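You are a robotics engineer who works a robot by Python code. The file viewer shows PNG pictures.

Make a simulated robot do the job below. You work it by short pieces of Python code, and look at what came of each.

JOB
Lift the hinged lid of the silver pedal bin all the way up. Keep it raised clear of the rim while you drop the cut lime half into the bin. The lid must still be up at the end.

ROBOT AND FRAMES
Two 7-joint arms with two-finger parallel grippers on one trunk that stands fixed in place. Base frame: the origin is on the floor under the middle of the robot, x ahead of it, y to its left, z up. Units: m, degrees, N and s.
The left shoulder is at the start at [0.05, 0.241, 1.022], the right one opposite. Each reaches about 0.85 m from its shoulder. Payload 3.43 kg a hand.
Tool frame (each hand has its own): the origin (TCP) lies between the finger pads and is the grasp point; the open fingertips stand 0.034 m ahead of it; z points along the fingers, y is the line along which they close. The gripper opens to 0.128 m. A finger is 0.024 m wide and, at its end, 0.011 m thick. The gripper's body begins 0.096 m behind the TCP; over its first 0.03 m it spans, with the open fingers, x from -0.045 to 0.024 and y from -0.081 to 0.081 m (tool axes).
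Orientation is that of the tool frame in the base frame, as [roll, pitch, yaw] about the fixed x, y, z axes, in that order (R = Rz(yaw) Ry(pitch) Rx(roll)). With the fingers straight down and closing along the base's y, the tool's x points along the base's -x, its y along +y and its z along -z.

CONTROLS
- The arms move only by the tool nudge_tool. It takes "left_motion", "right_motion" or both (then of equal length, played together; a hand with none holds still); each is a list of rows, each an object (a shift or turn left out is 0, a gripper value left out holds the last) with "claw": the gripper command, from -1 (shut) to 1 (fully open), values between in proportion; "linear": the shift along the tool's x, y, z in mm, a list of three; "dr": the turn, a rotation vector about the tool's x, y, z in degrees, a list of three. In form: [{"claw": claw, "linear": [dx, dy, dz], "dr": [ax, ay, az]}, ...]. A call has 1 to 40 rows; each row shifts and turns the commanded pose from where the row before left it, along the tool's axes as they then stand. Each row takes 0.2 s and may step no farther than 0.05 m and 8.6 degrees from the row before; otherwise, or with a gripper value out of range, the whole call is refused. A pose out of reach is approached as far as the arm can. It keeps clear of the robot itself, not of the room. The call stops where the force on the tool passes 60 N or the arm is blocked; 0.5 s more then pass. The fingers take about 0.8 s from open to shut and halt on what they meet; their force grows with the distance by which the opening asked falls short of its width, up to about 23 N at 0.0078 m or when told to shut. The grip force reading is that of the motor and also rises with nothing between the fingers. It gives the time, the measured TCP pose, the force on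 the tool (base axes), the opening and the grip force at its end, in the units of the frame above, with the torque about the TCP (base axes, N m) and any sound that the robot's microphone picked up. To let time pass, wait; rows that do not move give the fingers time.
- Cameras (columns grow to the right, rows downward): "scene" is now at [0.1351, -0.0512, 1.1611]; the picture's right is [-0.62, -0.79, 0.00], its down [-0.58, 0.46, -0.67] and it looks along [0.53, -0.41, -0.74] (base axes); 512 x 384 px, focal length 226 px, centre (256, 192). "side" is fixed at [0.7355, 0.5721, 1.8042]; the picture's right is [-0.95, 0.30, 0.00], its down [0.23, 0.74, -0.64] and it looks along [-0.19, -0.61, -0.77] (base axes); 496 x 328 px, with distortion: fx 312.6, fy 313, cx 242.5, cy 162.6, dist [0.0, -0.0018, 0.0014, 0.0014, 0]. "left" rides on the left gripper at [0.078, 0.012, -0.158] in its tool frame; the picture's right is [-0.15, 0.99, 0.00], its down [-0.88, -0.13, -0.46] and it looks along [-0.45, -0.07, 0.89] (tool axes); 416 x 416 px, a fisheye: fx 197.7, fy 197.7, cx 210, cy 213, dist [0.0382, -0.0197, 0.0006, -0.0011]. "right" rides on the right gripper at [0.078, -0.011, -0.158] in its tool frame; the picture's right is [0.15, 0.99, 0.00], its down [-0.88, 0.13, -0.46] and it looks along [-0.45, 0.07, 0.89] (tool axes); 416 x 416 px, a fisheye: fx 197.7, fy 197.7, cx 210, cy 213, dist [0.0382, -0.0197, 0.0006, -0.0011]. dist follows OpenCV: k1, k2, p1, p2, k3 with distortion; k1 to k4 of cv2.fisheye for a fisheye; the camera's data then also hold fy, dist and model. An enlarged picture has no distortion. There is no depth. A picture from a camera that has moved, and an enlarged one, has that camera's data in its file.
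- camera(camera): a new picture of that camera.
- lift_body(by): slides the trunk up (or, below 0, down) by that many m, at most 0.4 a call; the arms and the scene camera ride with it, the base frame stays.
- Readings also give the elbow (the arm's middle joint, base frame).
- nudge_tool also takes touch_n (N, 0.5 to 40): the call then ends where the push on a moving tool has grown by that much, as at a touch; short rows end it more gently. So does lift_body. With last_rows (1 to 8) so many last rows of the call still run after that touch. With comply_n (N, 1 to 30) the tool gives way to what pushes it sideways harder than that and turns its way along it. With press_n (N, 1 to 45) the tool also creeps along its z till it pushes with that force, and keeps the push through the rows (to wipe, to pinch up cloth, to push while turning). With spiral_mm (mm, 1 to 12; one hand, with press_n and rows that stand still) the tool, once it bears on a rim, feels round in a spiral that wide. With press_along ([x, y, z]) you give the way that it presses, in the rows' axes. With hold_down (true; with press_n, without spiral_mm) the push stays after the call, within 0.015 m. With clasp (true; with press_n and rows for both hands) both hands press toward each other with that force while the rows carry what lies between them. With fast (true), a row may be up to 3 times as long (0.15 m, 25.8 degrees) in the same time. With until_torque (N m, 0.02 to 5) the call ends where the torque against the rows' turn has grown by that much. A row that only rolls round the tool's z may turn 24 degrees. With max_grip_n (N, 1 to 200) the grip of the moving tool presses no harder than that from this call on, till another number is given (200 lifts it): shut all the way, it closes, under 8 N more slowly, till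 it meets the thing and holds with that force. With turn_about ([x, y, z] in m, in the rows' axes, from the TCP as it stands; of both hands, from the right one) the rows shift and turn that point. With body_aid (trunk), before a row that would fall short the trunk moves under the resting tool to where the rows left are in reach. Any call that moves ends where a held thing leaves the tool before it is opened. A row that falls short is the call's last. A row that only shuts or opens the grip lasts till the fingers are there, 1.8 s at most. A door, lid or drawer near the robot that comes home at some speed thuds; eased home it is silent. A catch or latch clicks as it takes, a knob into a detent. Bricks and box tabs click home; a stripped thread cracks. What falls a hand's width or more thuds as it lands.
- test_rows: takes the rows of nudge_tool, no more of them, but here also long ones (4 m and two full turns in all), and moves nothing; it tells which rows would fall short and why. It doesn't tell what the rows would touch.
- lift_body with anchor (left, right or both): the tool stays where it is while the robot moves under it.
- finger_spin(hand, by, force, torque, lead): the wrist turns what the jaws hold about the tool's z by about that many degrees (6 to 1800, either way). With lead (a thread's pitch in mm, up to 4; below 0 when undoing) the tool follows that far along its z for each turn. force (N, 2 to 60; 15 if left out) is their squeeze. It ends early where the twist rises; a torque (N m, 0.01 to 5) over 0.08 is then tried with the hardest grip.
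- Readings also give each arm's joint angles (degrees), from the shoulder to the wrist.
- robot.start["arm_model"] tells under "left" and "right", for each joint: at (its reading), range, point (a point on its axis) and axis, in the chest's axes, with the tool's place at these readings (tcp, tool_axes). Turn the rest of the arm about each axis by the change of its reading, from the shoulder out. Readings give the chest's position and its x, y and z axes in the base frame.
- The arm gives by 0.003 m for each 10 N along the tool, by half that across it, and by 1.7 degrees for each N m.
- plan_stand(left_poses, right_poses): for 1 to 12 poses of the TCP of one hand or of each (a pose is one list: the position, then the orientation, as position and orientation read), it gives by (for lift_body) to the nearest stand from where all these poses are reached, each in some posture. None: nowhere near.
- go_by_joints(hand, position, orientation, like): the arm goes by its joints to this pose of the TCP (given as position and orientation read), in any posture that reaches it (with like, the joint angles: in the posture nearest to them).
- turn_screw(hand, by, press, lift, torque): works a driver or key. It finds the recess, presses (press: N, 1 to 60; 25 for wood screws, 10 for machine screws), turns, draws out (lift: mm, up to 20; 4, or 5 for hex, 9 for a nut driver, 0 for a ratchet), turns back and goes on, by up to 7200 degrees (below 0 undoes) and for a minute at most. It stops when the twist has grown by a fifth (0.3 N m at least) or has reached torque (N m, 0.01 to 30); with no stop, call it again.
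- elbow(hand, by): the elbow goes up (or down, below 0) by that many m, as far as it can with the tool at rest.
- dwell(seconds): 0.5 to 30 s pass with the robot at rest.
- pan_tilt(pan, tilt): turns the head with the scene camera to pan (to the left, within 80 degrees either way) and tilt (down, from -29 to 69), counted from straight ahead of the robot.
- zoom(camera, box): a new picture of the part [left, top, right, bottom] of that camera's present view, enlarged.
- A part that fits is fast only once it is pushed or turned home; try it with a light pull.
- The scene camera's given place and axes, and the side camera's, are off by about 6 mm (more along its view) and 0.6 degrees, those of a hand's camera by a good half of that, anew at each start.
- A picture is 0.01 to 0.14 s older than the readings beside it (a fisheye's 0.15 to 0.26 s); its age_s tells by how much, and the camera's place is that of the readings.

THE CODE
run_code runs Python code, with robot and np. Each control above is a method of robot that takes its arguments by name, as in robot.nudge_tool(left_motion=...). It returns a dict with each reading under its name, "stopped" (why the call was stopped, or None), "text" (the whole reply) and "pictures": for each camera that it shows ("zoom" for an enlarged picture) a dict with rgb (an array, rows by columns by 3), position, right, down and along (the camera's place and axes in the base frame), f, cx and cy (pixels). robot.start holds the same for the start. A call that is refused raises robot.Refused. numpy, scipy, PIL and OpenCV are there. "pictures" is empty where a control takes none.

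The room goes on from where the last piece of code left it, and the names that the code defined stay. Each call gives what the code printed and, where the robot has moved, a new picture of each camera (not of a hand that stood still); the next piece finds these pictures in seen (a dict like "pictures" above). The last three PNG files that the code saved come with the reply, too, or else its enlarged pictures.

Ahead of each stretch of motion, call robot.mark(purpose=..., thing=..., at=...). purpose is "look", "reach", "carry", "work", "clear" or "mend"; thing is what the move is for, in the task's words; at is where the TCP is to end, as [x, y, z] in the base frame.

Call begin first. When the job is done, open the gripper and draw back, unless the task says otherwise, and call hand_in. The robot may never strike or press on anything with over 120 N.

Request:
begin()

```text
The code runs in /workdir/runs/start0.
time: 0.0
left_position: [0.5052, 0.0593, 1.1079]
left_orientation: [-180.0, 0.1, -180.0]
left_contact_force: [-1.3, -1.2, -0.1]
left_ft_torque: [-0.01, -0.01, 0.0]
left_grip_width: 0.1281
left_grasp_force: 0.0
left_joint angles: [127.0, 1.7, -94.8, 40.5, -61.8, 115.2, -136.3]
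left_elbow: [0.3, 0.2306, 1.2049]
right_position: [0.4701, -0.3958, 1.1421]
right_orientation: [-179.9, 0.0, 179.9]
right_contact_force: [0.1, 0.1, 0.4]
right_ft_torque: [-0.01, -0.02, 0.02]
right_grip_width: 0.1281
right_grasp_force: 0.0
right_joint angles: [-31.9, 146.7, 43.5, 48.7, 129.3, -114.9, 4.5]
right_elbow: [0.2028, -0.399, 1.2418]
trunk travel left (down, up): [-0.193, 0.208]
chest position: [0.0008, -0.0007, 1.022]
chest axes: [[1.0, 0.0, 0.0], [0.0, 1.0, 0.0], [0.0, 0.0, 1.0]]
head pan, tilt: [-38.2, 48.0]
at 0 s; pictures: scene, right, left, side
```

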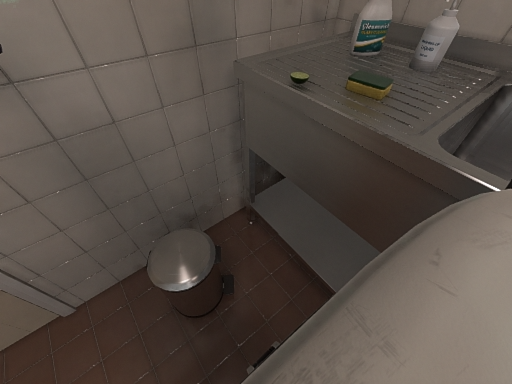

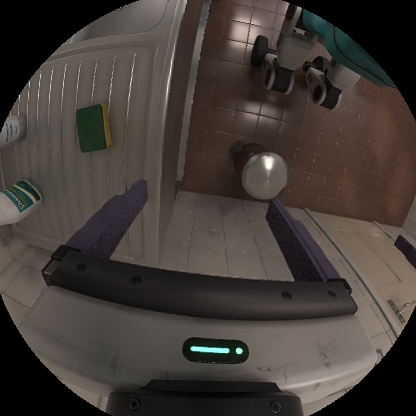

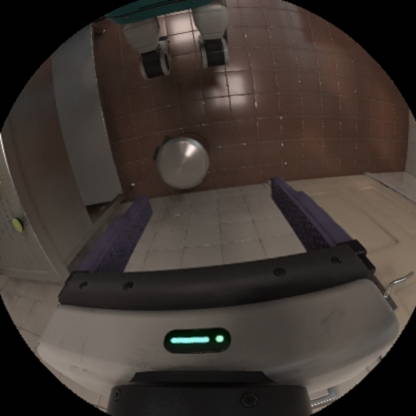

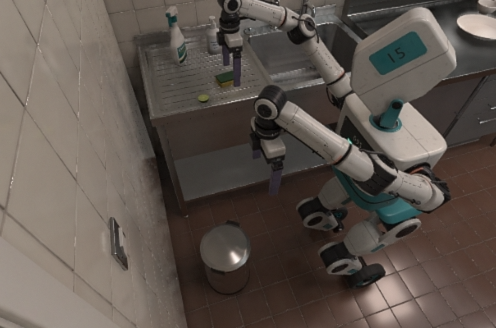

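```python
import pprint
from PIL import Image
S=robot.start
print({k:(v if k not in('pictures','text') else None) for k,v in S.items()})
for k,p in S['pictures'].items():
    print(k,{a:b for a,b in p.items() if a!='rgb'})
z1=robot.zoom(camera='scene',box=[130,210,250,330])
z2=robot.zoom(camera='side',box=[180,205,280,305])
z3=robot.zoom(camera='scene',box=[270,50,330,110])
for z in (z1,z2,z3): print(z['text'])
```

```text
{'stopped': None, 'text': None, 'time': 0.0, 'left_position': [0.5052, 0.0593, 1.1079], 'left_orientation': [-180.0, 0.1, -180.0], 'left_contact_force': [-1.3, -1.2, -0.1], 'left_ft_torque': [-0.01, -0.01, 0.0], 'left_grip_width': 0.1281, 'left_grasp_force': 0.0, 'left_joint angles': [127.0, 1.7, -94.8, 40.5, -61.8, 115.2, -136.3], 'left_elbow': [0.3, 0.2306, 1.2049], 'right_position': [0.4701, -0.3958, 1.1421], 'right_orientation': [-179.9, 0.0, 179.9], 'right_contact_force': [0.1, 0.1, 0.4], 'right_ft_torque': [-0.01, -0.02, 0.02], 'right_grip_width': 0.1281, 'right_grasp_force': 0.0, 'right_joint angles': [-31.9, 146.7, 43.5, 48.7, 129.3, -114.9, 4.5], 'right_elbow': [0.2028, -0.399, 1.2418], 'trunk travel left (down, up)': [-0.193, 0.208], 'chest position': [0.0008, -0.0007, 1.022], 'chest axes': [[1.0, 0.0, 0.0], [0.0, 1.0, 0.0], [0.0, 0.0, 1.0]], 'head pan, tilt': [-38.2, 48.0], 'pictures': None, 'arm_model': {'left': {'at': [126.95, 1.69, -94.75, 40.46, -61.84, 115.16, -136.31], 'range': [[-66.0, 170.0], [-23.0, 147.0], [-147.0, 147.0], [2.0, 144.0], [-164.0, 164.0], [-115.0, 115.0], [-172.0, 172.0]], 'point': [[0.05, 0.1768, 0.0], [0.05, 0.2412, 0.0], [0.1243, 0.2439, 0.0559], [0.2991, 0.2304, 0.1853], [0.3713, 0.186, 0.2347], [0.5049, 0.0587, 0.3215], [0.505, 0.0587, 0.2665]], 'axis': [[0.0, -1.0, 0.0], [-0.6012, 0.0, 0.7991], [-0.7988, -0.0295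, -0.6009], [0.5971, 0.0829, -0.7979], [-0.6553, 0.624, -0.4257], [0.6896, 0.7242, -0.0001], [-0.0003, 0.0005, 1.0]], 'slides': [False, False, False, False, False, False, False], 'tcp': [0.505, 0.0586, 0.0855], 'tool_axes': [[-1.0, -0.0015, -0.0003], [-0.0015, 1.0, -0.0005], [0.0003, -0.0005, -1.0]]}, 'right': {'at': [-31.86, 146.67, 43.51, 48.7, 129.26, -114.93, 4.47], 'range': [[-66.0, 170.0], [-23.0, 147.0], [-147.0, 147.0], [2.0, 144.0], [-164.0, 164.0], [-115.0, 115.0], [-172.0, 172.0]], 'point': [[0.05, -0.1767, 0.0], [0.05, -0.2411, 0.0], [0.091, -0.2922, 0.066], [0.203, -0.4, 0.2188], [0.2857, -0.4091, 0.2708], [0.4701, -0.3949, 0.3569], [0.4701, -0.3949, 0.3019]], 'axis': [[0.0, -1.0, 0.0], [-0.8493, 0.0, 0.5279], [0.4411, -0.5494, 0.7097], [-0.3744, 0.606, 0.7018], [0.9039, 0.0696, 0.4221], [0.0767, -0.9971, 0.0001], [0.0006, -0.0001, -1.0]], 'slides': [False, False, False, False, False, False, False], 'tcp': [0.4702, -0.395, 0.1209], 'tool_axes': [[-1.0, 0.0012, -0.0006], [0.0012, 1.0, -0.0001], [0.0006, -0.0001, -1.0]]}}}
scene {'position': array([ 0.1351, -0.0512,  1.1611]), 'right': array([-0.6185, -0.7858,  0.    ]), 'down': array([-0.5838,  0.4595, -0.6694]), 'along': array([ 0.526 , -0.414 , -0.7429]), 'f': 226.0, 'cx': 256.0, 'cy': 192.0, 'age_s': 0.032}
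right {'position': array([ 0.3941, -0.4057,  1.3024]), 'right': array([-1.454e-01,  9.894e-01, -5.000e-04]), 'down': array([0.8801, 0.1296, 0.4567]), 'along': array([ 0.4519,  0.066 , -0.8896]), 'f': 197.7, 'cx': 210.0, 'cy': 213.0, 'fy': 197.7, 'dist': array([ 0.0382, -0.0197,  0.0006, -0.0011]), 'model': 'fisheye', 'age_s': 0.206}
left {'position': array([0.4273, 0.0708, 1.2642]), 'right': array([ 1.445e-01,  9.895e-01, -7.000e-04]), 'down': array([ 0.8801, -0.1282,  0.4572]), 'along': array([ 0.4523, -0.0668, -0.8894]), 'f': 197.7, 'cx': 210.0, 'cy': 213.0, 'fy': 197.7, 'dist': array([ 0.0382, -0.0197,  0.0006, -0.0011]), 'model': 'fisheye', 'age_s': 0.221}
side {'position': array([0.7355, 0.5721, 1.8042]), 'right': array([-0.9547,  0.2975,  0.    ]), 'down': array([ 0.2295,  0.7365, -0.6363]), 'along': array([-0.1893, -0.6075, -0.7714]), 'f': 312.6, 'cx': 242.5, 'cy': 162.6, 'fy': 313.0, 'dist': array([ 0.    , -0.0018,  0.0014,  0.0014,  0.    ]), 'model': 'radial', 'age_s': 0.046}
3.20 times; it has an f, cx and cy of its own
3.25 times; it has an f, cx and cy of its own
6.40 times; it has an f, cx and cy of its own
at 0 s; pictures: 002_zoom.png, 003_zoom.png, 004_zoom.png
```

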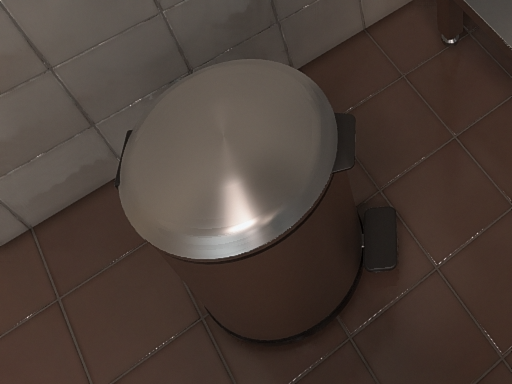

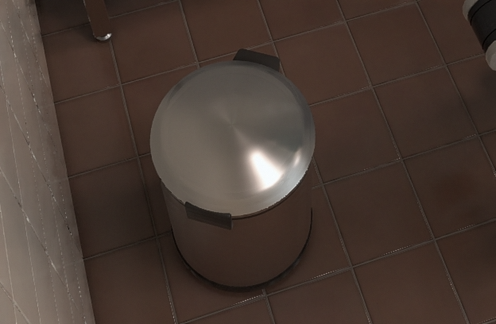

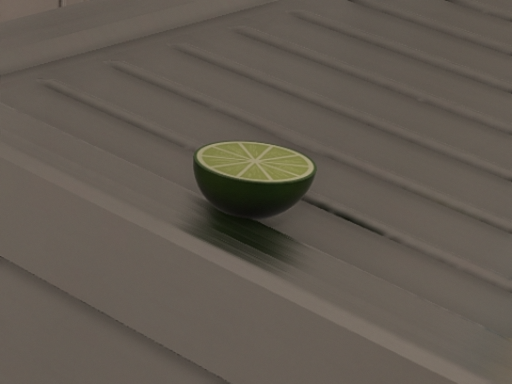

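```python
import cv2
from scipy.spatial.transform import Rotation as Rot
from scipy.optimize import least_squares
def ray(p,u,v):
    f=p['f']; fy=p.get('fy',f)
    K=np.array([[f,0,p['cx']],[0,fy,p['cy']],[0,0,1.]])
    pt=np.array([[[u,v]]],float)
    if p.get('model')=='fisheye':
        x,y=(u-p['cx'])/f,(v-p['cy'])/fy
        td=np.hypot(x,y); t=td; d=p['dist']
        for _ in range(30): t=td/(1+d[0]*t**2+d[1]*t**4+d[2]*t**6+d[3]*t**8)
        c=np.array([np.sin(t)*x/max(td,1e-9),np.sin(t)*y/max(td,1e-9),np.cos(t)])
    elif p.get('model')=='radial':
        x,y=cv2.undistortPoints(pt,K,np.array(p['dist']))[0,0]; c=np.array([x,y,1])
    else: c=np.array([(u-p['cx'])/f,(v-p['cy'])/fy,1])
    d=c[0]*np.array(p['right'])+c[1]*np.array(p['down'])+c[2]*np.array(p['along'])
    return np.array(p['position']),d/np.linalg.norm(d)
def proj(p,X):
    X=np.atleast_2d(X)-np.array(p['position'])
    c=np.stack([X@np.array(p[k]) for k in('right','down','along')],1)
    f=p['f']; fy=p.get('fy',f)
    if p.get('model')=='fisheye':
        r=np.hypot(c[:,0],c[:,1]); t=np.arctan2(r,c[:,2]); d=p['dist']
        td=t*(1+d[0]*t**2+d[1]*t**4+d[2]*t**6+d[3]*t**8)
        return np.stack([p['cx']+f*td*c[:,0]/r,p['cy']+fy*td*c[:,1]/r],1)
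    if p.get('model')=='radial':
        K=np.array([[f,0,p['cx']],[0,fy,p['cy']],[0,0,1.]])
        return cv2.projectPoints(c,np.zeros(3),np.zeros(3),K,np.array(p['dist']))[0][:,0]
    return np.stack([p['cx']+f*c[:,0]/c[:,2],p['cy']+fy*c[:,1]/c[:,2]],1)
def tri(*rs):
    A=np.zeros((3,3));b=np.zeros(3)
    for o,d in rs:
        M=np.eye(3)-np.outer(d,d);A+=M;b+=M@o
    X=np.linalg.solve(A,b)
    return X,[round(float(np.linalg.norm(np.cross(X-o,d))),4) for o,d in rs]
def atz(r,z):
    o,d=r; return o+d*(z-o[2])/d[2]
np.set_printoptions(precision=4,suppress=True)
def save(p,name,s=2):
    im=Image.fromarray(p['rgb'] if isinstance(p,dict) else p); im=im.resize((im.width*s,im.height*s),Image.LANCZOS); im.save(name)
def bright(a,g=0.6): return (255*(a/255.)**g).astype(np.uint8)
A=robot.zoom(camera='scene',box=[135,222,245,322])['pictures']['zoom']
B=robot.zoom(camera='side',box=[185,215,270,300])['pictures']['zoom']
C=robot.zoom(camera='right',box=[222,132,298,208])['pictures']['zoom']
D=robot.zoom(camera='left',box=[145,122,221,198])['pictures']['zoom']
for p in (A,B,C,D): print({a:b for a,b in p.items() if a!='rgb'},p['rgb'].shape)
save(bright(A['rgb']),'A.png');save(bright(B['rgb']),'B.png');save(bright(np.hstack([C['rgb'],D['rgb']])),'CD.png')
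```

```text
{'position': array([ 0.1351, -0.0512,  1.1611]), 'right': array([-0.6185, -0.7858,  0.    ]), 'down': array([-0.5838,  0.4595, -0.6694]), 'along': array([ 0.526 , -0.414 , -0.7429]), 'f': 867.7, 'cx': 509.4, 'cy': -115.2, 'age_s': 0.032} (384, 512, 3)
{'position': array([0.7355, 0.5721, 1.8042]), 'right': array([-0.9547,  0.2975,  0.    ]), 'down': array([ 0.2295,  0.7365, -0.6363]), 'along': array([-0.1893, -0.6075, -0.7714]), 'f': 1195.2, 'cx': 305.4, 'cy': -199.9, 'age_s': 0.046} (324, 496, 3)
{'position': array([ 0.3941, -0.4057,  1.3024]), 'right': array([-0.1454,  0.9894, -0.0005]), 'down': array([0.8801, 0.1296, 0.4567]), 'along': array([ 0.4519,  0.066 , -0.8896]), 'f': 944.3, 'cx': -57.5, 'cy': 437.7, 'age_s': 0.206} (416, 416, 3)
{'position': array([0.4273, 0.0708, 1.2642]), 'right': array([ 0.1445,  0.9895, -0.0007]), 'down': array([ 0.8801, -0.1282,  0.4572]), 'along': array([ 0.4523, -0.0668, -0.8894]), 'f': 958.4, 'cx': 353.9, 'cy': 488.9, 'age_s': 0.221} (416, 416, 3)
at 0 s; pictures: A.png, B.png, CD.png
```

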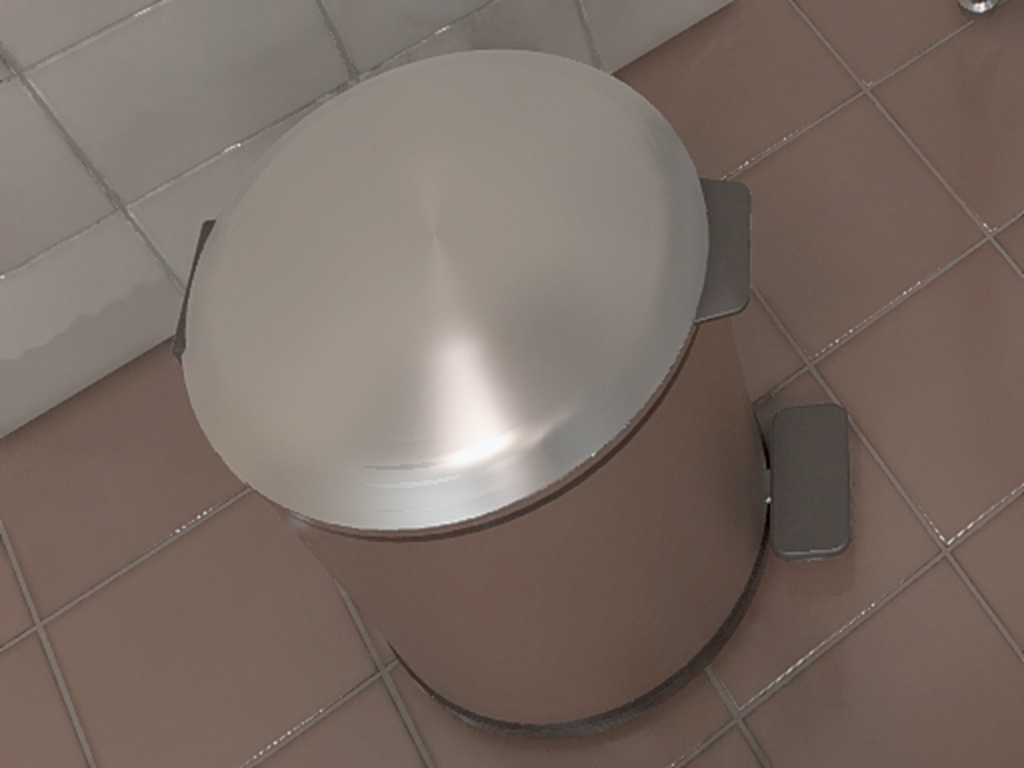

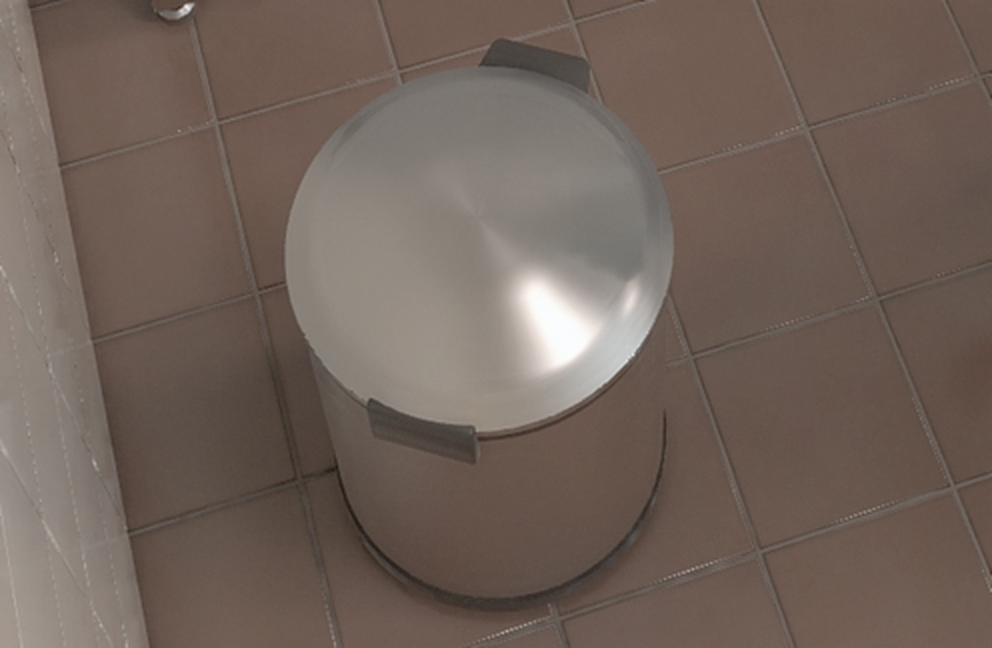

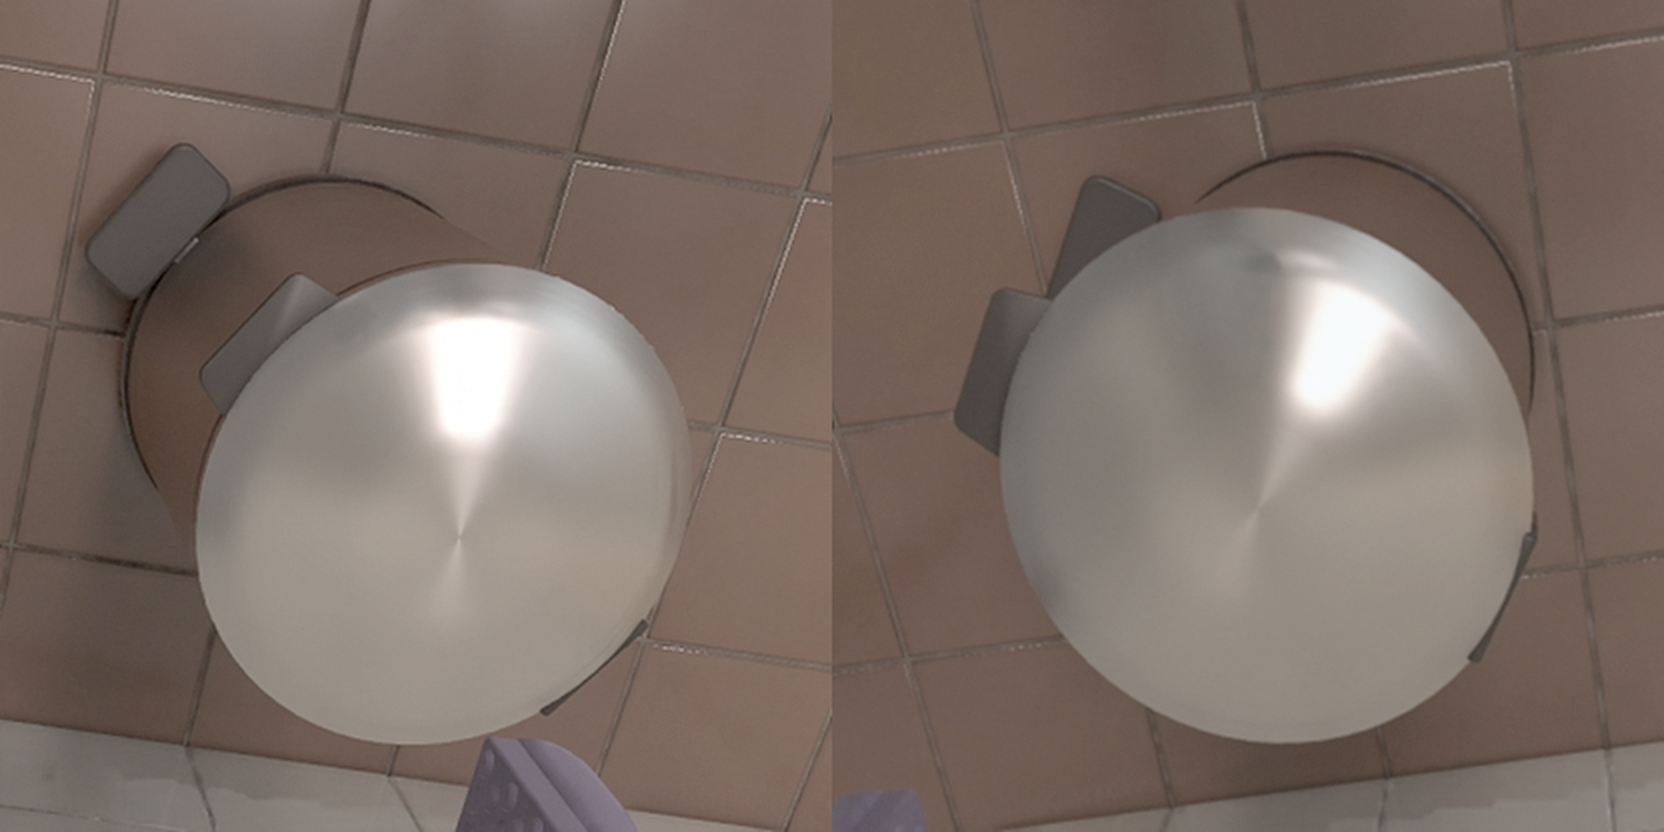

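```python
def r2(p,u,v): return ray(p,(u-.5)/2,(v-.5)/2)
obs={'centre':[(436,236),(479,215),(460,538),(1258-832,512)],
'tabN':[(750,311),(590,60),(297,269),(996-832,286)],
'tabF':[(751,183),(494,36),(197,376),(951-832,423)],
'hinN':[(176,352),(475,432),(645,624),(1533-832,537)],
'hinF':[(207,222),(370,402),(545,714),(1474-832,660)]}
P={}
for k,o in obs.items():
    rs=[r2(p,*uv) for p,uv in zip((A,B,C,D),o)]
    P[k],e=tri(*rs);print(k,P[k],e, tri(rs[2],rs[3]))
print('pedal',tri(r2(A,850,556),r2(C,183,138),r2(D,1089-832,172)))
print('wall foot',[atz(r2(*a),0) for a in [(A,0,437),(A,730,5),(B,30,0),(B,148,645),(C,0,720),(D,830,742),(D,200,828)]])
E=robot.zoom(camera='scene',box=[268,53,332,101])['pictures']['zoom']
F=robot.zoom(camera='side',box=[170,76,242,124])['pictures']['zoom']
G=robot.zoom(camera='left',box=[0,200,50,250])['pictures']['zoom']
save(bright(E['rgb']),'A.png');save(bright(F['rgb']),'B.png');save(bright(G['rgb']),'CD.png')
```

```text
centre [ 0.6199 -0.0821  0.3932] [0.0095, 0.0021, 0.0085, 0.0062] (array([ 0.6205, -0.0865,  0.4002]), [0.0058, 0.0058])
tabN [ 0.5128 -0.1854  0.3537] [0.0085, 0.003, 0.0071, 0.0064] (array([ 0.5129, -0.1878,  0.3623]), [0.0057, 0.0057])
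tabF [ 0.5697 -0.2223  0.355 ] [0.0076, 0.0027, 0.0071, 0.0075] (array([ 0.5686, -0.2244,  0.3637]), [0.0065, 0.0065])
hinN [0.6576 0.0389 0.3638] [0.0107, 0.0022, 0.0098, 0.007] (array([0.6587, 0.0332, 0.3675]), [0.0066, 0.0066])
hinF [0.7137 0.002  0.3645] [0.0108, 0.0019, 0.0098, 0.0078] (array([ 0.7139, -0.0038,  0.3691]), [0.007, 0.007])
pedal (array([ 0.4871, -0.2008,  0.0303]), [0.0104, 0.0084, 0.01])
wall foot [array([0.907, 0.209, 0.   ]), array([ 0.9014, -0.3588,  0.    ]), array([ 0.9024, -0.5725,  0.    ]), array([ 0.9006, -0.0183,  0.    ]), array([ 0.9144, -0.2438,  0.    ]), array([0.8991, 0.0866, 0.    ]), array([ 0.8987, -0.3653,  0.    ])]
at 0 s; pictures: A.png, B.png, CD.png
```

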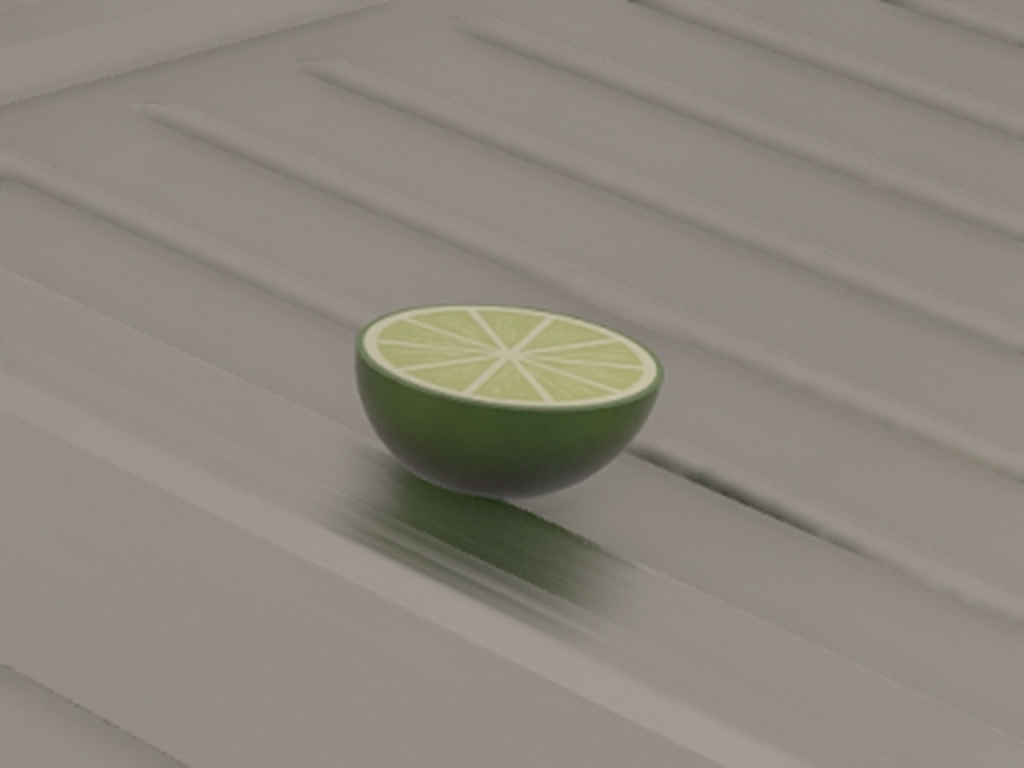

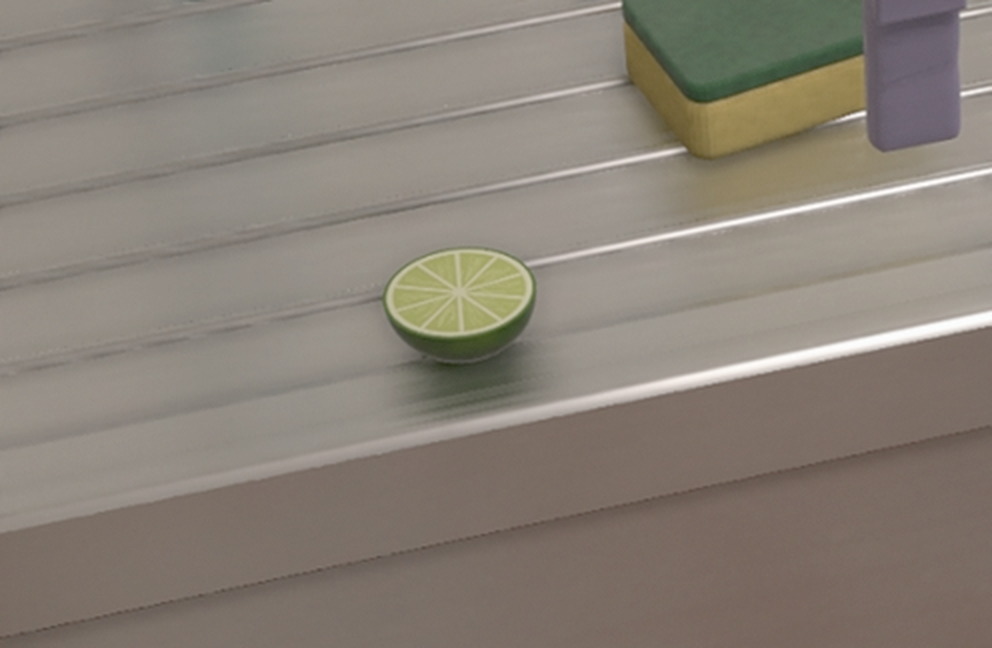

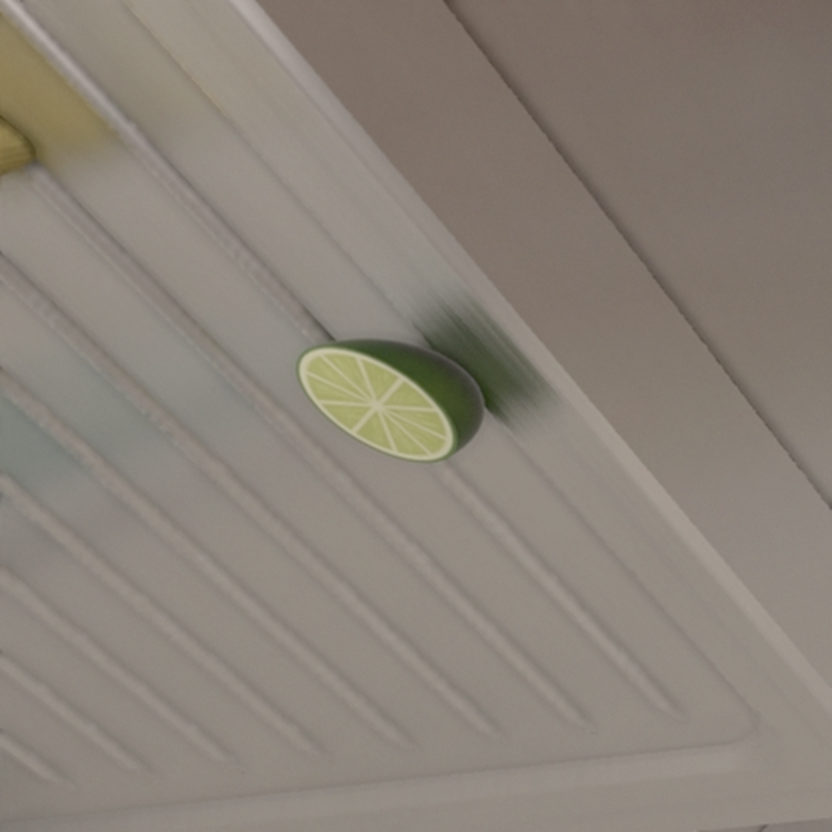

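```python
tiles={'A':[(866,89),(989,235),(810,366),(946,550),(738,715),(383,673),(40,625)],
'B':[(214,123),(257,292),(298,481),(575,20),(807,130),(875,299),(691,357),(760,551),(952,485),(554,616),(980,76)],
'C':[(100,76),(339,117),(576,156),(806,194),(722,430),(54,326),(13,545),(647,639)],
'D':[(u-832,v) for u,v in [(1006,135),(1257,97),(1513,58),(836,430),(1548,326),(908,660),(1586,566)]]}
pics=dict(A=A,B=B,C=C,D=D,E=E,F=F,G=G); camof=dict(A=0,E=0,B=1,F=1,C=2,D=3,G=3)
for k,l in tiles.items():
    print(k,[tuple(np.round(atz(r2(pics[k],*uv),0)[:2],3).tolist()) for uv in l])
print(tri(r2(E,510,355),r2(F,460,292),r2(G,377,406)))
H=robot.zoom(camera='right',box=[10,70,200,260])['pictures']['zoom']
print(proj(S['pictures']['right'],tri(r2(E,510,355),r2(F,460,292),r2(G,377,406))[0]))
I=robot.zoom(camera='side',box=[120,0,360,160])['pictures']['zoom']
J=robot.zoom(camera='side',box=[220,60,480,300])['pictures']['zoom']
save(bright(H['rgb']),'A.png');save(bright(I['rgb']),'B.png');save(bright(J['rgb']),'CD.png')
```

```text
A [(0.77, -0.4), (0.614, -0.4), (0.613, -0.244), (0.457, -0.245), (0.458, -0.089), (0.613, 0.069), (0.771, 0.226)]
B [(0.774, -0.411), (0.771, -0.256), (0.772, -0.101), (0.461, -0.414), (0.307, -0.259), (0.307, -0.106), (0.46, -0.104), (0.458, 0.05), (0.305, 0.048), (0.616, 0.049), (0.151, -0.262)]
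C [(0.469, -0.257), (0.471, -0.1), (0.472, 0.057), (0.472, 0.213), (0.629, 0.213), (0.627, -0.257), (0.781, -0.258), (0.783, 0.211)]
D [(0.456, -0.261), (0.458, -0.106), (0.459, 0.049), (0.61, -0.417), (0.613, 0.048), (0.766, -0.416), (0.768, 0.051)]
(array([ 0.5679, -0.5435,  0.915 ]), [0.0031, 0.0052, 0.0053])
[[136.3634 193.9331]]
at 0 s; pictures: A.png, B.png, CD.png
```

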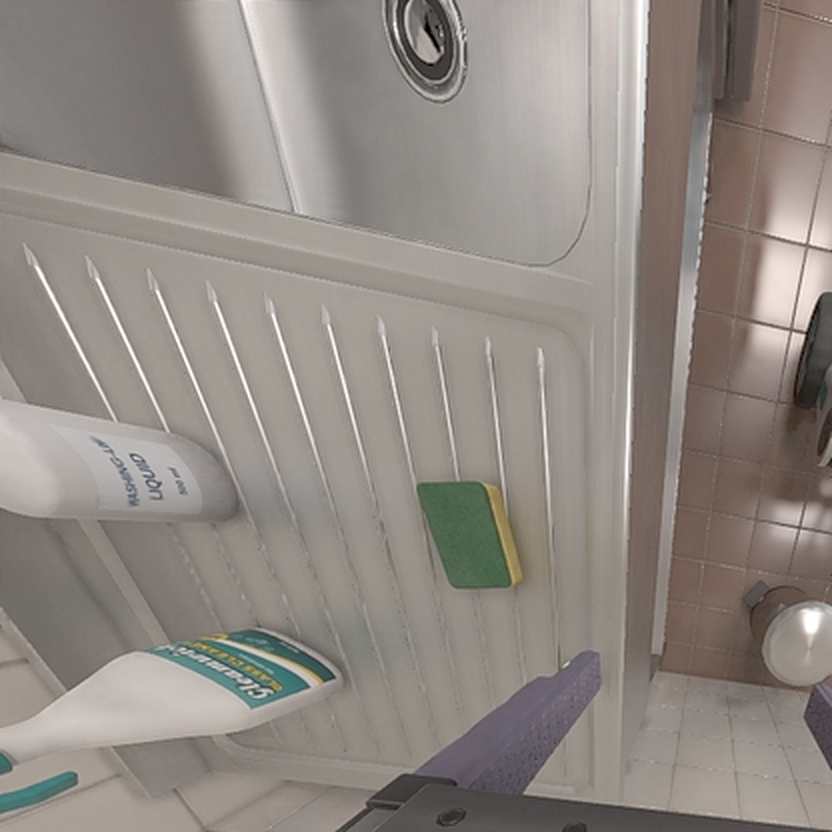

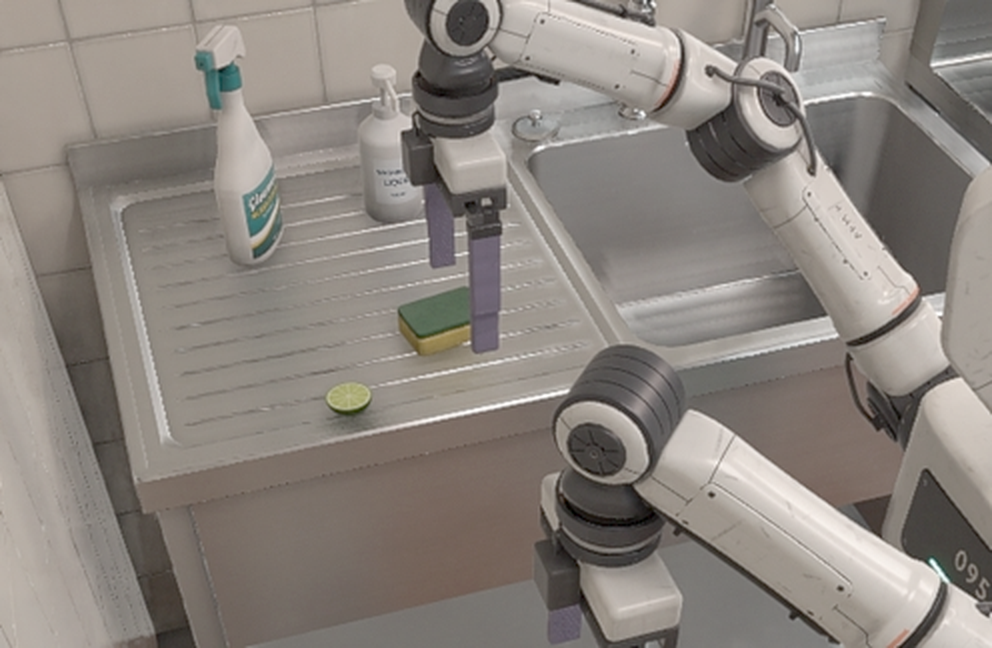

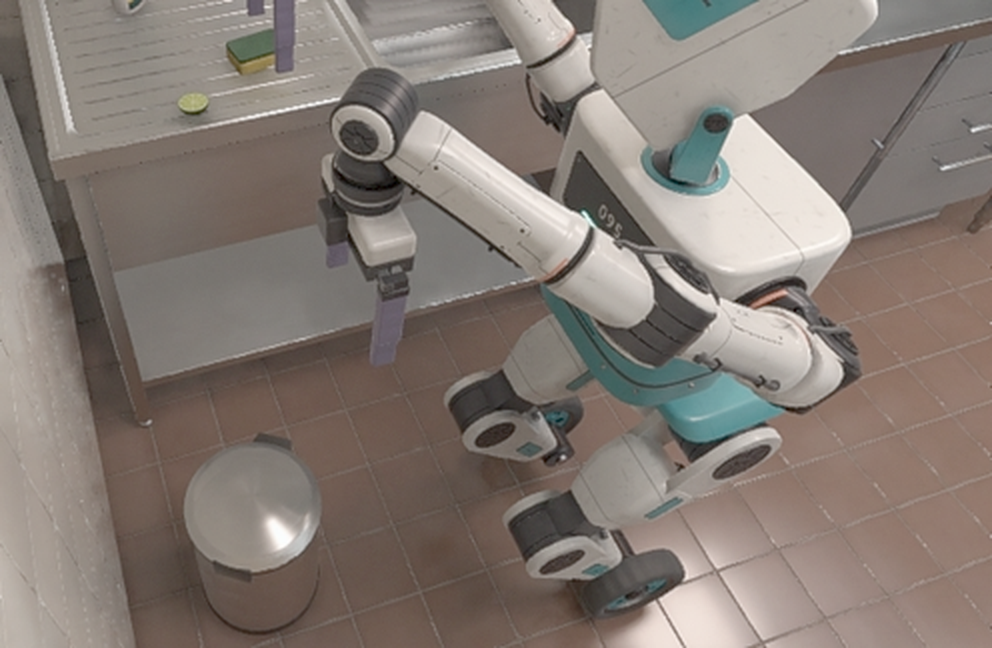

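```python
def adj(p,x):
    q=dict(p); M=np.stack([p['right'],p['down'],p['along']],1)
    M2=M@Rot.from_rotvec(x[3:6]).as_matrix()
    q['position']=np.array(p['position'])+M@x[:3]; q['right'],q['down'],q['along']=M2.T
    return q
OB=[]  # (pic,name,u,v) in 2x px
for k,o in obs.items():
    for c,uv in zip('ABCD',o): OB.append((c,k,*uv,3. if k!='centre' else 2.))
OB+=[('E','lime',510,355,2),('F','lime',460,292,2),('G','lime',377,406,2)]
TI=[]
for k,l in tiles.items():
    for uv in l:
        X=atz(r2(pics[k],*uv),0); TI.append((k,round((X[0]-0.617)/0.156),round((X[1]+0.1)/0.156),*uv))
def bundle():
    names=sorted({o[1] for o in OB})
    X0=[tri(*[r2(pics[o[0]],o[2],o[3]) for o in OB if o[1]==n])[0] for n in names]
    sig=np.array([[.005]*3+[np.radians(.5)]*3]*2+[[.003]*3+[np.radians(.3)]*3]*2).ravel()
    def res(x):
        q={k:adj(p,x[6*camof[k]:6*camof[k]+6]) for k,p in pics.items()}
        r=list(x[:24]/sig); ox,oy,s,th=x[24:28]
        for k,i,j,u,v in TI:
            X=[ox+s*(i*np.cos(th)-j*np.sin(th)),oy+s*(i*np.sin(th)+j*np.cos(th)),0]
            r+=list((proj(q[k],X)[0]*2+.5-[u,v])/2.)
        for k,n,u,v,sg in OB:
            i=names.index(n); r+=list((proj(q[k],x[28+3*i:31+3*i])[0]*2+.5-[u,v])/sg)
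        return np.array(r)
    s=least_squares(res,np.r_[np.zeros(24),.617,-.1,.156,0,np.ravel(X0)],loss='soft_l1',x_scale=0.01)
    cov=np.sqrt(np.diag(np.linalg.inv(s.jac.T@s.jac)))
    print('rms',np.sqrt(np.mean(s.fun**2)),'grid',s.x[24:28]); 
    cal=s.x[:24].reshape(4,6); print(np.c_[cal[:,:3]*1e3,np.degrees(cal[:,3:])])
    out={n:s.x[28+3*i:31+3*i] for i,n in enumerate(names)}
    for i,n in enumerate(names): print(n,out[n],cov[28+3*i:31+3*i])
    return cal,out
cal,P=bundle()
Ec,Fc,Gc=adj(E,cal[0]),adj(F,cal[1]),adj(G,cal[3])
zl=P['lime'][2]
print('dia',np.linalg.norm(atz(r2(Fc,384,299),zl)-atz(r2(Fc,537,286),zl)))
print('sponge corner top',atz(r2(Fc,700,100),zl+0.005))
print('rib end',tri(r2(Ec,130,105),r2(Gc,596,728)), tri(r2(Ec,295,60),r2(Gc,505,738)))
AM=S['arm_model']
def fk(h,q,cz=1.022):
    m=AM[h]; R=np.eye(3); t=np.zeros(3); pts=[]
    for i in range(7):
        p=np.array(m['point'][i]); a=np.array(m['axis'][i]); a=a/np.linalg.norm(a)
        pts.append(R@p+t)
        Ri=Rot.from_rotvec(a*np.radians(q[i]-m['at'][i])).as_matrix()
        t=t+R@(p-Ri@p); R=R@Ri
    c=np.array([0,0,cz])
    return R@np.array(m['tcp'])+t+c, R@np.array(m['tool_axes']).T, np.array(pts)+c
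for h in('left','right'):
    for e in (2,10,20,30,40):
        p,R,pts=fk(h,[0,0,0,e,0,0,0]); print(h,e,np.linalg.norm(pts[5]-pts[1]))
    print(fk(h,[0,0,0,0,0,0,0]))
```

```text
rms 0.6357185402298928 grid [ 0.6176 -0.1072  0.1554 -0.0014]
[[-1.1797 -0.5108 13.9009  0.3494  0.5385 -0.1066]
 [ 0.2275 -0.8379 -6.1157  0.0972  0.0926  0.5621]
 [ 1.2259 -5.3705  0.8006  0.1499 -0.1483 -0.3016]
 [-0.9521  1.5994 -0.8281 -0.1593  0.101  -0.1494]]
centre [ 0.6199 -0.0883  0.3906] [0.0042 0.0034 0.0024]
hinF [ 0.7142 -0.0044  0.3605] [0.0044 0.0036 0.0029]
hinN [0.6583 0.0326 0.3593] [0.0044 0.0036 0.003 ]
lime [ 0.5663 -0.5439  0.9175] [0.0041 0.0042 0.0028]
tabF [ 0.5688 -0.2279  0.3555] [0.0043 0.0035 0.0031]
tabN [ 0.5123 -0.1911  0.3533] [0.0042 0.0034 0.003 ]
dia 0.050791583340839545
sponge corner top [ 0.4644 -0.6134  0.9225]
rib end (array([ 0.746 , -0.6223,  0.8954]), [0.0005, 0.0005]) (array([ 0.7464, -0.6695,  0.895 ]), [0.0006, 0.0006])
left 2 0.6105890343866748
left 10 0.6111456689824979
left 20 0.6076566250636743
left 30 0.5995442183399324
left 40 0.5868702416999096
(array([0.05  , 0.2411, 0.176 ]), array([[-1.    ,  0.0003,  0.0001],
       [ 0.0003,  1.    ,  0.0001],
       [-0.0001,  0.0001, -1.    ]]), array([[0.05  , 0.1768, 1.022 ],
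       [0.05  , 0.2412, 1.022 ],
       [0.05  , 0.2412, 0.929 ],
       [0.07  , 0.2411, 0.712 ],
       [0.05  , 0.2411, 0.6159],
       [0.0501, 0.2412, 0.412 ],
       [0.05  , 0.2411, 0.357 ]]))
right 2 0.6107316030028193
right 10 0.6112808892944747
right 20 0.6077817284662989
right 30 0.5996582418958918
right 40 0.5869723064105695
(array([ 0.0498, -0.2413,  0.1759]), array([[-1.    ,  0.    , -0.0001],
       [ 0.    ,  1.    , -0.0002],
       [ 0.0001, -0.0002, -1.    ]]), array([[ 0.05  , -0.1767,  1.022 ],
       [ 0.05  , -0.2411,  1.022 ],
       [ 0.05  , -0.2411,  0.929 ],
       [ 0.0699, -0.2411,  0.7119],
       [ 0.0499, -0.2411,  0.6159],
       [ 0.0499, -0.2411,  0.4119],
       [ 0.0499, -0.2411,  0.3569]]))
at 0 s; pictures: none, as the robot has not moved
```

```python
for z in(0.9,):
    print('inner',atz(r2(Ec,700,585),z),atz(r2(Ec,300,405),z),atz(r2(Gc,640,580),z),atz(r2(Fc,100,428),z))
    print('outer',atz(r2(Ec,400,600),z),atz(r2(Gc,640,470),z),atz(r2(Fc,500,428),z))
from scipy.interpolate import CubicSpline, PchipInterpolator
from scipy.spatial.transform import Slerp, RotationSpline
last=dict(S)
def upd(r):
    last.update({k:v for k,v in r.items() if k!='pictures'}); return r
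def pose(h): return np.array(last[h+'_position']),Rot.from_euler('xyz',last[h+'_orientation'],degrees=True).as_matrix()
def eul(R): return Rot.from_matrix(R).as_euler('xyz',degrees=True).tolist()
def claw(w): return float(np.clip(w/0.064-1,-1,1))
def torows(p0,R0,ps,Rs,cl=None):
    rows=[]
    for i,(p,R) in enumerate(zip(ps,Rs)):
        row={'linear':(R0.T@(p-p0)*1e3).tolist(),'dr':np.degrees(Rot.from_matrix(R0.T@R).as_rotvec()).tolist()}
        if cl is not None: row['claw']=float(cl[i])
        rows.append(row); p0,R0=p,R
    return rows
def ease(n,a=0.25):
    t=(np.arange(n)+.5)/n; v=np.sin(np.pi/2*np.minimum(1,np.minimum(t,1-t)/a)); return np.cumsum(v)/v.sum()
def path(h,wps,n=None,w=None,vmax=0.042,amax=7.5,start=None):
    p0,R0=start or pose(h)
    ps=np.array([p0]+[p for p,_ in wps]); Rs=Rot.from_matrix([R0]+[R for _,R in wps])
    seg=np.hypot(np.linalg.norm(np.diff(ps,axis=0),axis=1)/vmax,np.degrees((Rs[:-1].inv()*Rs[1:]).magnitude())/amax)+1e-6
    s=np.r_[0,np.cumsum(seg)]/seg.sum(); s[-1]=1
    fp=CubicSpline(s,ps,bc_type='natural'); fr=Slerp(s,Rs)
    for m in ([n] if n else range(3,41)):
        u=np.clip(ease(m),0,1); cl=None
        if w is not None:
            w0=last[h+'_grip_width']; cl=[claw(w0+(w-w0)*min(1,(i+1)/(0.7*m))) for i in range(m)]
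        rows=torows(p0,R0,fp(u),fr(u).as_matrix(),cl)
        if max(np.linalg.norm(r['linear']) for r in rows)<=vmax*1e3 and max(np.linalg.norm(r['dr']) for r in rows)<=amax: break
    return rows
def Rz(a): return Rot.from_euler('z',a,degrees=True).as_matrix()
def Ry(a): return Rot.from_euler('y',a,degrees=True).as_matrix()
def Rx(a): return Rot.from_euler('x',a,degrees=True).as_matrix()
Rdown=np.diag([-1.,1,-1])
Rl=Rz(-75)@Ry(-12)@Rdown; print(Rl)
lime=P['lime']; gl=lime-Rl[:,2]*0.018; prel=gl-Rl[:,2]*0.075
rows=path('right',[(prel,Rl)],w=0.08); print(len(rows))
print(robot.test_rows(right_motion=rows+path('right',[(gl,Rl)],start=(prel,Rl)))['text'])
# lid
tabm=(P['tabN']+P['tabF'])/2; hin=(P['hinN']+P['hinF'])/2
out=tabm-hin; out[2]=0; Lt=np.linalg.norm(out); out/=Lt; ax=np.cross([0,0,1],out); print(out,ax,Lt,hin,(P['centre']-hin)@out)
Rt=np.stack([out,np.cross(ax,out),ax],1); print(Rt)
def lidpose(th,pitch=5,r=0.257,s=-0.036,dz=-0.008):
    Q=Rot.from_rotvec(-ax*np.radians(th)).as_matrix()
    return hin+Q@(out*r+ax*s+np.array([0,0,dz])),Q@Rt@Rx(-pitch)
print(lidpose(0),lidpose(90))
for pitch in(0,3,5,8,12,20):
    ps=[list(lidpose(t,pitch)[0])+eul(lidpose(t,pitch)[1]) for t in(0,20,45,70,90,105)]
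    print(pitch,robot.plan_stand(left_poses=[[float(v) for v in p] for p in ps])['text'])
```

```text
inner [ 0.5128 -0.536   0.9   ] [ 0.6046 -0.5351  0.9   ] [ 0.6657 -0.5337  0.9   ] [ 0.6918 -0.534   0.9   ]
outer [ 0.5382 -0.4936  0.9   ] [ 0.6146 -0.4954  0.9   ] [ 0.5667 -0.4931  0.9   ]
[[-0.2532  0.9659  0.0538]
 [ 0.9448  0.2588 -0.2008]
 [-0.2079  0.     -0.9781]]
13
every row is in reach
[-0.546  -0.8378  0.    ] [ 0.8378 -0.546   0.    ] 0.2668383284106749 [0.6863 0.0141 0.3599] 0.12199044118269368
[[-0.546   0.      0.8378]
 [-0.8378 -0.     -0.546 ]
 [ 0.     -1.      0.    ]]
(array([ 0.5158, -0.1816,  0.3519]), array([[-0.546 , -0.073 ,  0.8346],
       [-0.8378,  0.0476, -0.5439],
       [ 0.    , -0.9962, -0.0872]])) (array([0.6517, 0.027 , 0.6169]), array([[-0.    , -0.6169,  0.787 ],
       [-0.    , -0.787 , -0.6169],
       [ 1.    , -0.    , -0.    ]]))
solution.py:74: UserWarning: Gimbal lock detected. Setting third angle to zero since it is not possible to uniquely determine all angles.
0 by: None
3 by: None
5 by: None
8 by: None
12 by: None
20 by: None
at 0 s; pictures: scene, side
```

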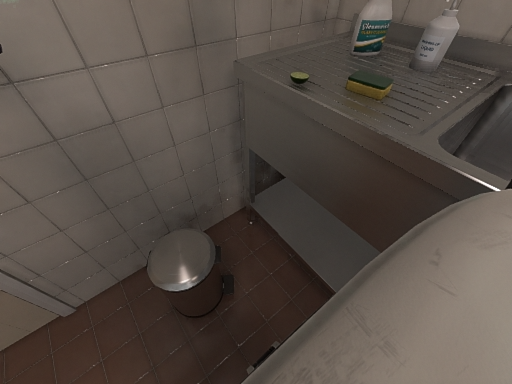

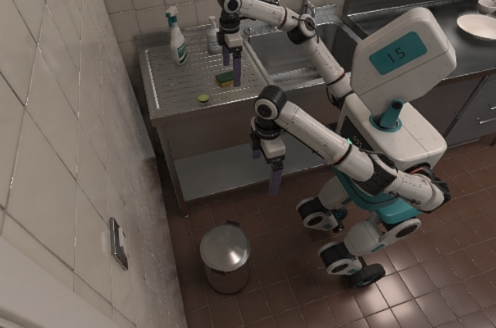

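```python
import warnings; warnings.filterwarnings('ignore')
def PL(p,R): return [float(v) for v in list(p)+eul(R)]
def ps_(h,l): return robot.plan_stand(**{h+'_poses':[PL(*x) for x in l]}).get('by')
for pitch in(5,12,20,30,40):
    print(pitch,[ps_('left',[lidpose(t,pitch)]) for t in(0,10,20,45,70,90,105)])
def ik(h,p,R,q0,cz,reg=1e-3):
    rg=np.array(AM[h]['range'])
    def f(q):
        a,b,_=fk(h,q,cz); return np.r_[(a-p)*1e3,np.degrees(Rot.from_matrix(R.T@b).as_rotvec())*3,reg*(q-q0)]
    s=least_squares(f,np.clip(q0,rg[:,0]+.1,rg[:,1]-.1),bounds=(rg[:,0],rg[:,1]))
    return s.x,np.linalg.norm(s.fun[:6])
for pitch in(5,12,20,30,40):
    q,e=ik('left',*lidpose(0,pitch),np.array([40,-10,-90,30,-60,30,-120.]),0.829); print(pitch,q.round(),round(e,2),fk('left',q,.829)[2][3])
```

```text
5 [None, None, None, -0.1, -0.1, -0.1, -0.1]
12 [None, None, None, -0.1, -0.1, -0.1, -0.1]
20 [None, None, None, -0.1, -0.1, -0.1, None]
30 [None, None, -0.1, -0.1, -0.1, None, None]
40 [None, None, -0.1, -0.1, -0.1, None, None]
5 [  33.  -18. -102.   22.  -85.  -45. -119.] 0.0 [0.2036 0.1253 0.5851]
12 [  32.  -11.  -88.   39.  -79.  -36. -141.] 0.0 [0.2092 0.1626 0.5741]
20 [  34.   -8.  -87.   49.  -55.  -33. -163.] 0.0 [0.2206 0.1795 0.5768]
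30 [  48.   -8. -105.   55.  -19.  -39. -172.] 0.0 [0.2711 0.1802 0.6195]
40 [  70.  -20. -140.   56. -164.   36.   26.] 0.0 [0.3146 0.1235 0.7165]
at 0 s; pictures: scene, side
```

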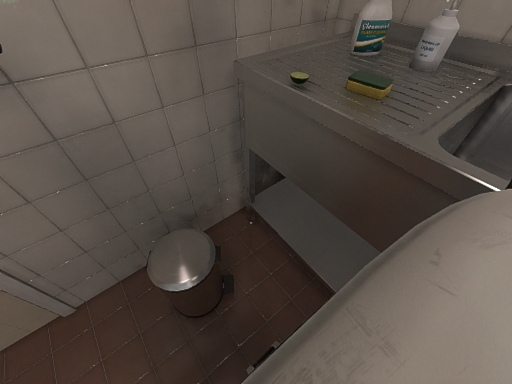

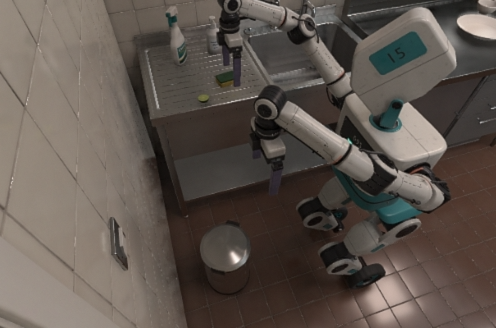

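```python
sp=S['pictures']
print(tri(ray(sp['left'],153,64),ray(sp['right'],280,82),ray(sp['side'],305,213)))
print(tri(ray(sp['left'],215,54),ray(sp['right'],326,97),ray(sp['side'],328,256)))
for pitch in(5,8,12,20):
    p,R=lidpose(0,pitch)
    print(pitch,robot.test_rows(left_motion=path('left',[(p,R)]))['text'])
# same poses relative to the chest
for pitch in(5,8,12,20):
    p,R=lidpose(0,pitch)
    print(pitch,robot.test_rows(left_motion=path('left',[(p+[0,0,.19],R)]))['text'])
```

```text
(array([ 0.1605, -0.1267,  0.3907]), [0.0204, 0.0026, 0.0186])
(array([0.1592, 0.1242, 0.3893]), [0.0143, 0.0027, 0.0146])
5 left hand would fall short: row 16, 17, 18, 19, 21, 22, 23 (row 16: the arm would meet the robot's body; short by 0.035 m and 4.0 degrees; no clear posture reaches the last pose from here; with body_aid the robot looks for a place from which the rows are in reach)
8 left hand would fall short: row 15, 16, 17, 18, 19, 20, 22, 23 (row 15: joint 5 at its end (1 is at the shoulder); short by 0.005 m and 1.0 degrees; no clear posture reaches the last pose from here; with body_aid the robot looks for a place from which the rows are in reach)
12 left hand would fall short: row 15, 16, 17, 18, 19, 20, 21, 22 (row 15: joint 5 at its end (1 is at the shoulder); short by 0.005 m and 1.0 degrees; no clear posture reaches the last pose from here; with body_aid the robot looks for a place from which the rows are in reach)
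20 left hand would fall short: row 16, 17, 18, 19, 20, 21, 22, 23 (row 16: joint 5 at its end (1 is at the shoulder); short by 0.018 m and 2.0 degrees; no clear posture reaches the last pose from here; with body_aid the robot looks for a place from which the rows are in reach)
5 left hand would fall short: row 12, 13, 14, 15, 16, 17 (row 12: joint 5 at its end (1 is at the shoulder); short by 0.018 m and 3.0 degrees; no clear posture reaches the last pose from here; it does with the tool turned by [16.0, 25.0, 0.0] degrees about the base axes; with body_aid the robot looks for a place from which the rows are in reach)
8 left hand would fall short: row 12, 13, 14, 15, 16, 17, 18 (row 12: joint 5 at its end (1 is at the shoulder); short by 0.016 m and 2.0 degrees; the last pose is in reach with the trunk moved by -0.15 m; with body_aid the robot looks for a place from which the rows are in reach)
12 left hand would fall short: row 13, 14, 15, 16, 17, 18 (row 13: joint 5 at its end (1 is at the shoulder); short by 0.042 m and 7.0 degrees; the last pose is in reach with the trunk moved by -0.1 m; with body_aid the robot looks for a place from which the rows are in reach)
20 left hand would fall short: row 13, 14, 15, 16, 17, 18 (row 13: joint 5 at its end (1 is at the shoulder); short by 0.012 m and 2.0 degrees; the last pose is in reach with the trunk moved by -0.05 m; with body_aid the robot looks for a place from which the rows are in reach)
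at 0 s; pictures: scene, side
```

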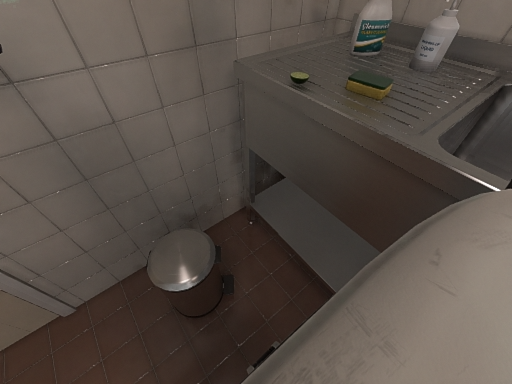

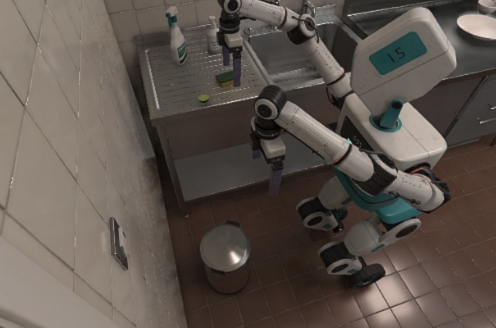

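```python
import time
t0=time.time()
tip=hin+out*0.257+ax*(-0.015)+[0,0,-0.015]
for yaw in(10,0,-10,-20):
    o=[]
    for pitch in(10,20,30,40,50):
        R=Rz(yaw)@Rt@Rx(-pitch); p=tip-R[:,2]*0.034+[0,0,.193]
        o.append(ps_('left',[(p,R)]))
    print('left',yaw,o,time.time()-t0)
for pitch in(0,10,20,30):
    print('right side',pitch,[ps_('right',[(lidpose(t,pitch)[0]+[0,0,.193],lidpose(t,pitch)[1])]) for t in(0,20,45,70,90,105)])
```

```text
left 10 [None, -0.1, 0.0, None, -0.1] 0.6218855381011963
left 0 [None, -0.1, -0.1, -0.1, -0.1] 1.244455099105835
left -10 [None, -0.1, -0.1, -0.1, -0.1] 1.8586797714233398
left -20 [-0.1, -0.1, -0.1, -0.1, -0.1] 2.467209577560425
right side 0 [-0.1, -0.1, 0.0, -0.1, None, None]
right side 10 [-0.1, -0.1, -0.1, -0.1, None, None]
right side 20 [-0.1, 0.0, -0.1, None, None, None]
right side 30 [-0.1, 0.0, -0.1, None, None, None]
at 0 s; pictures: scene, side
```

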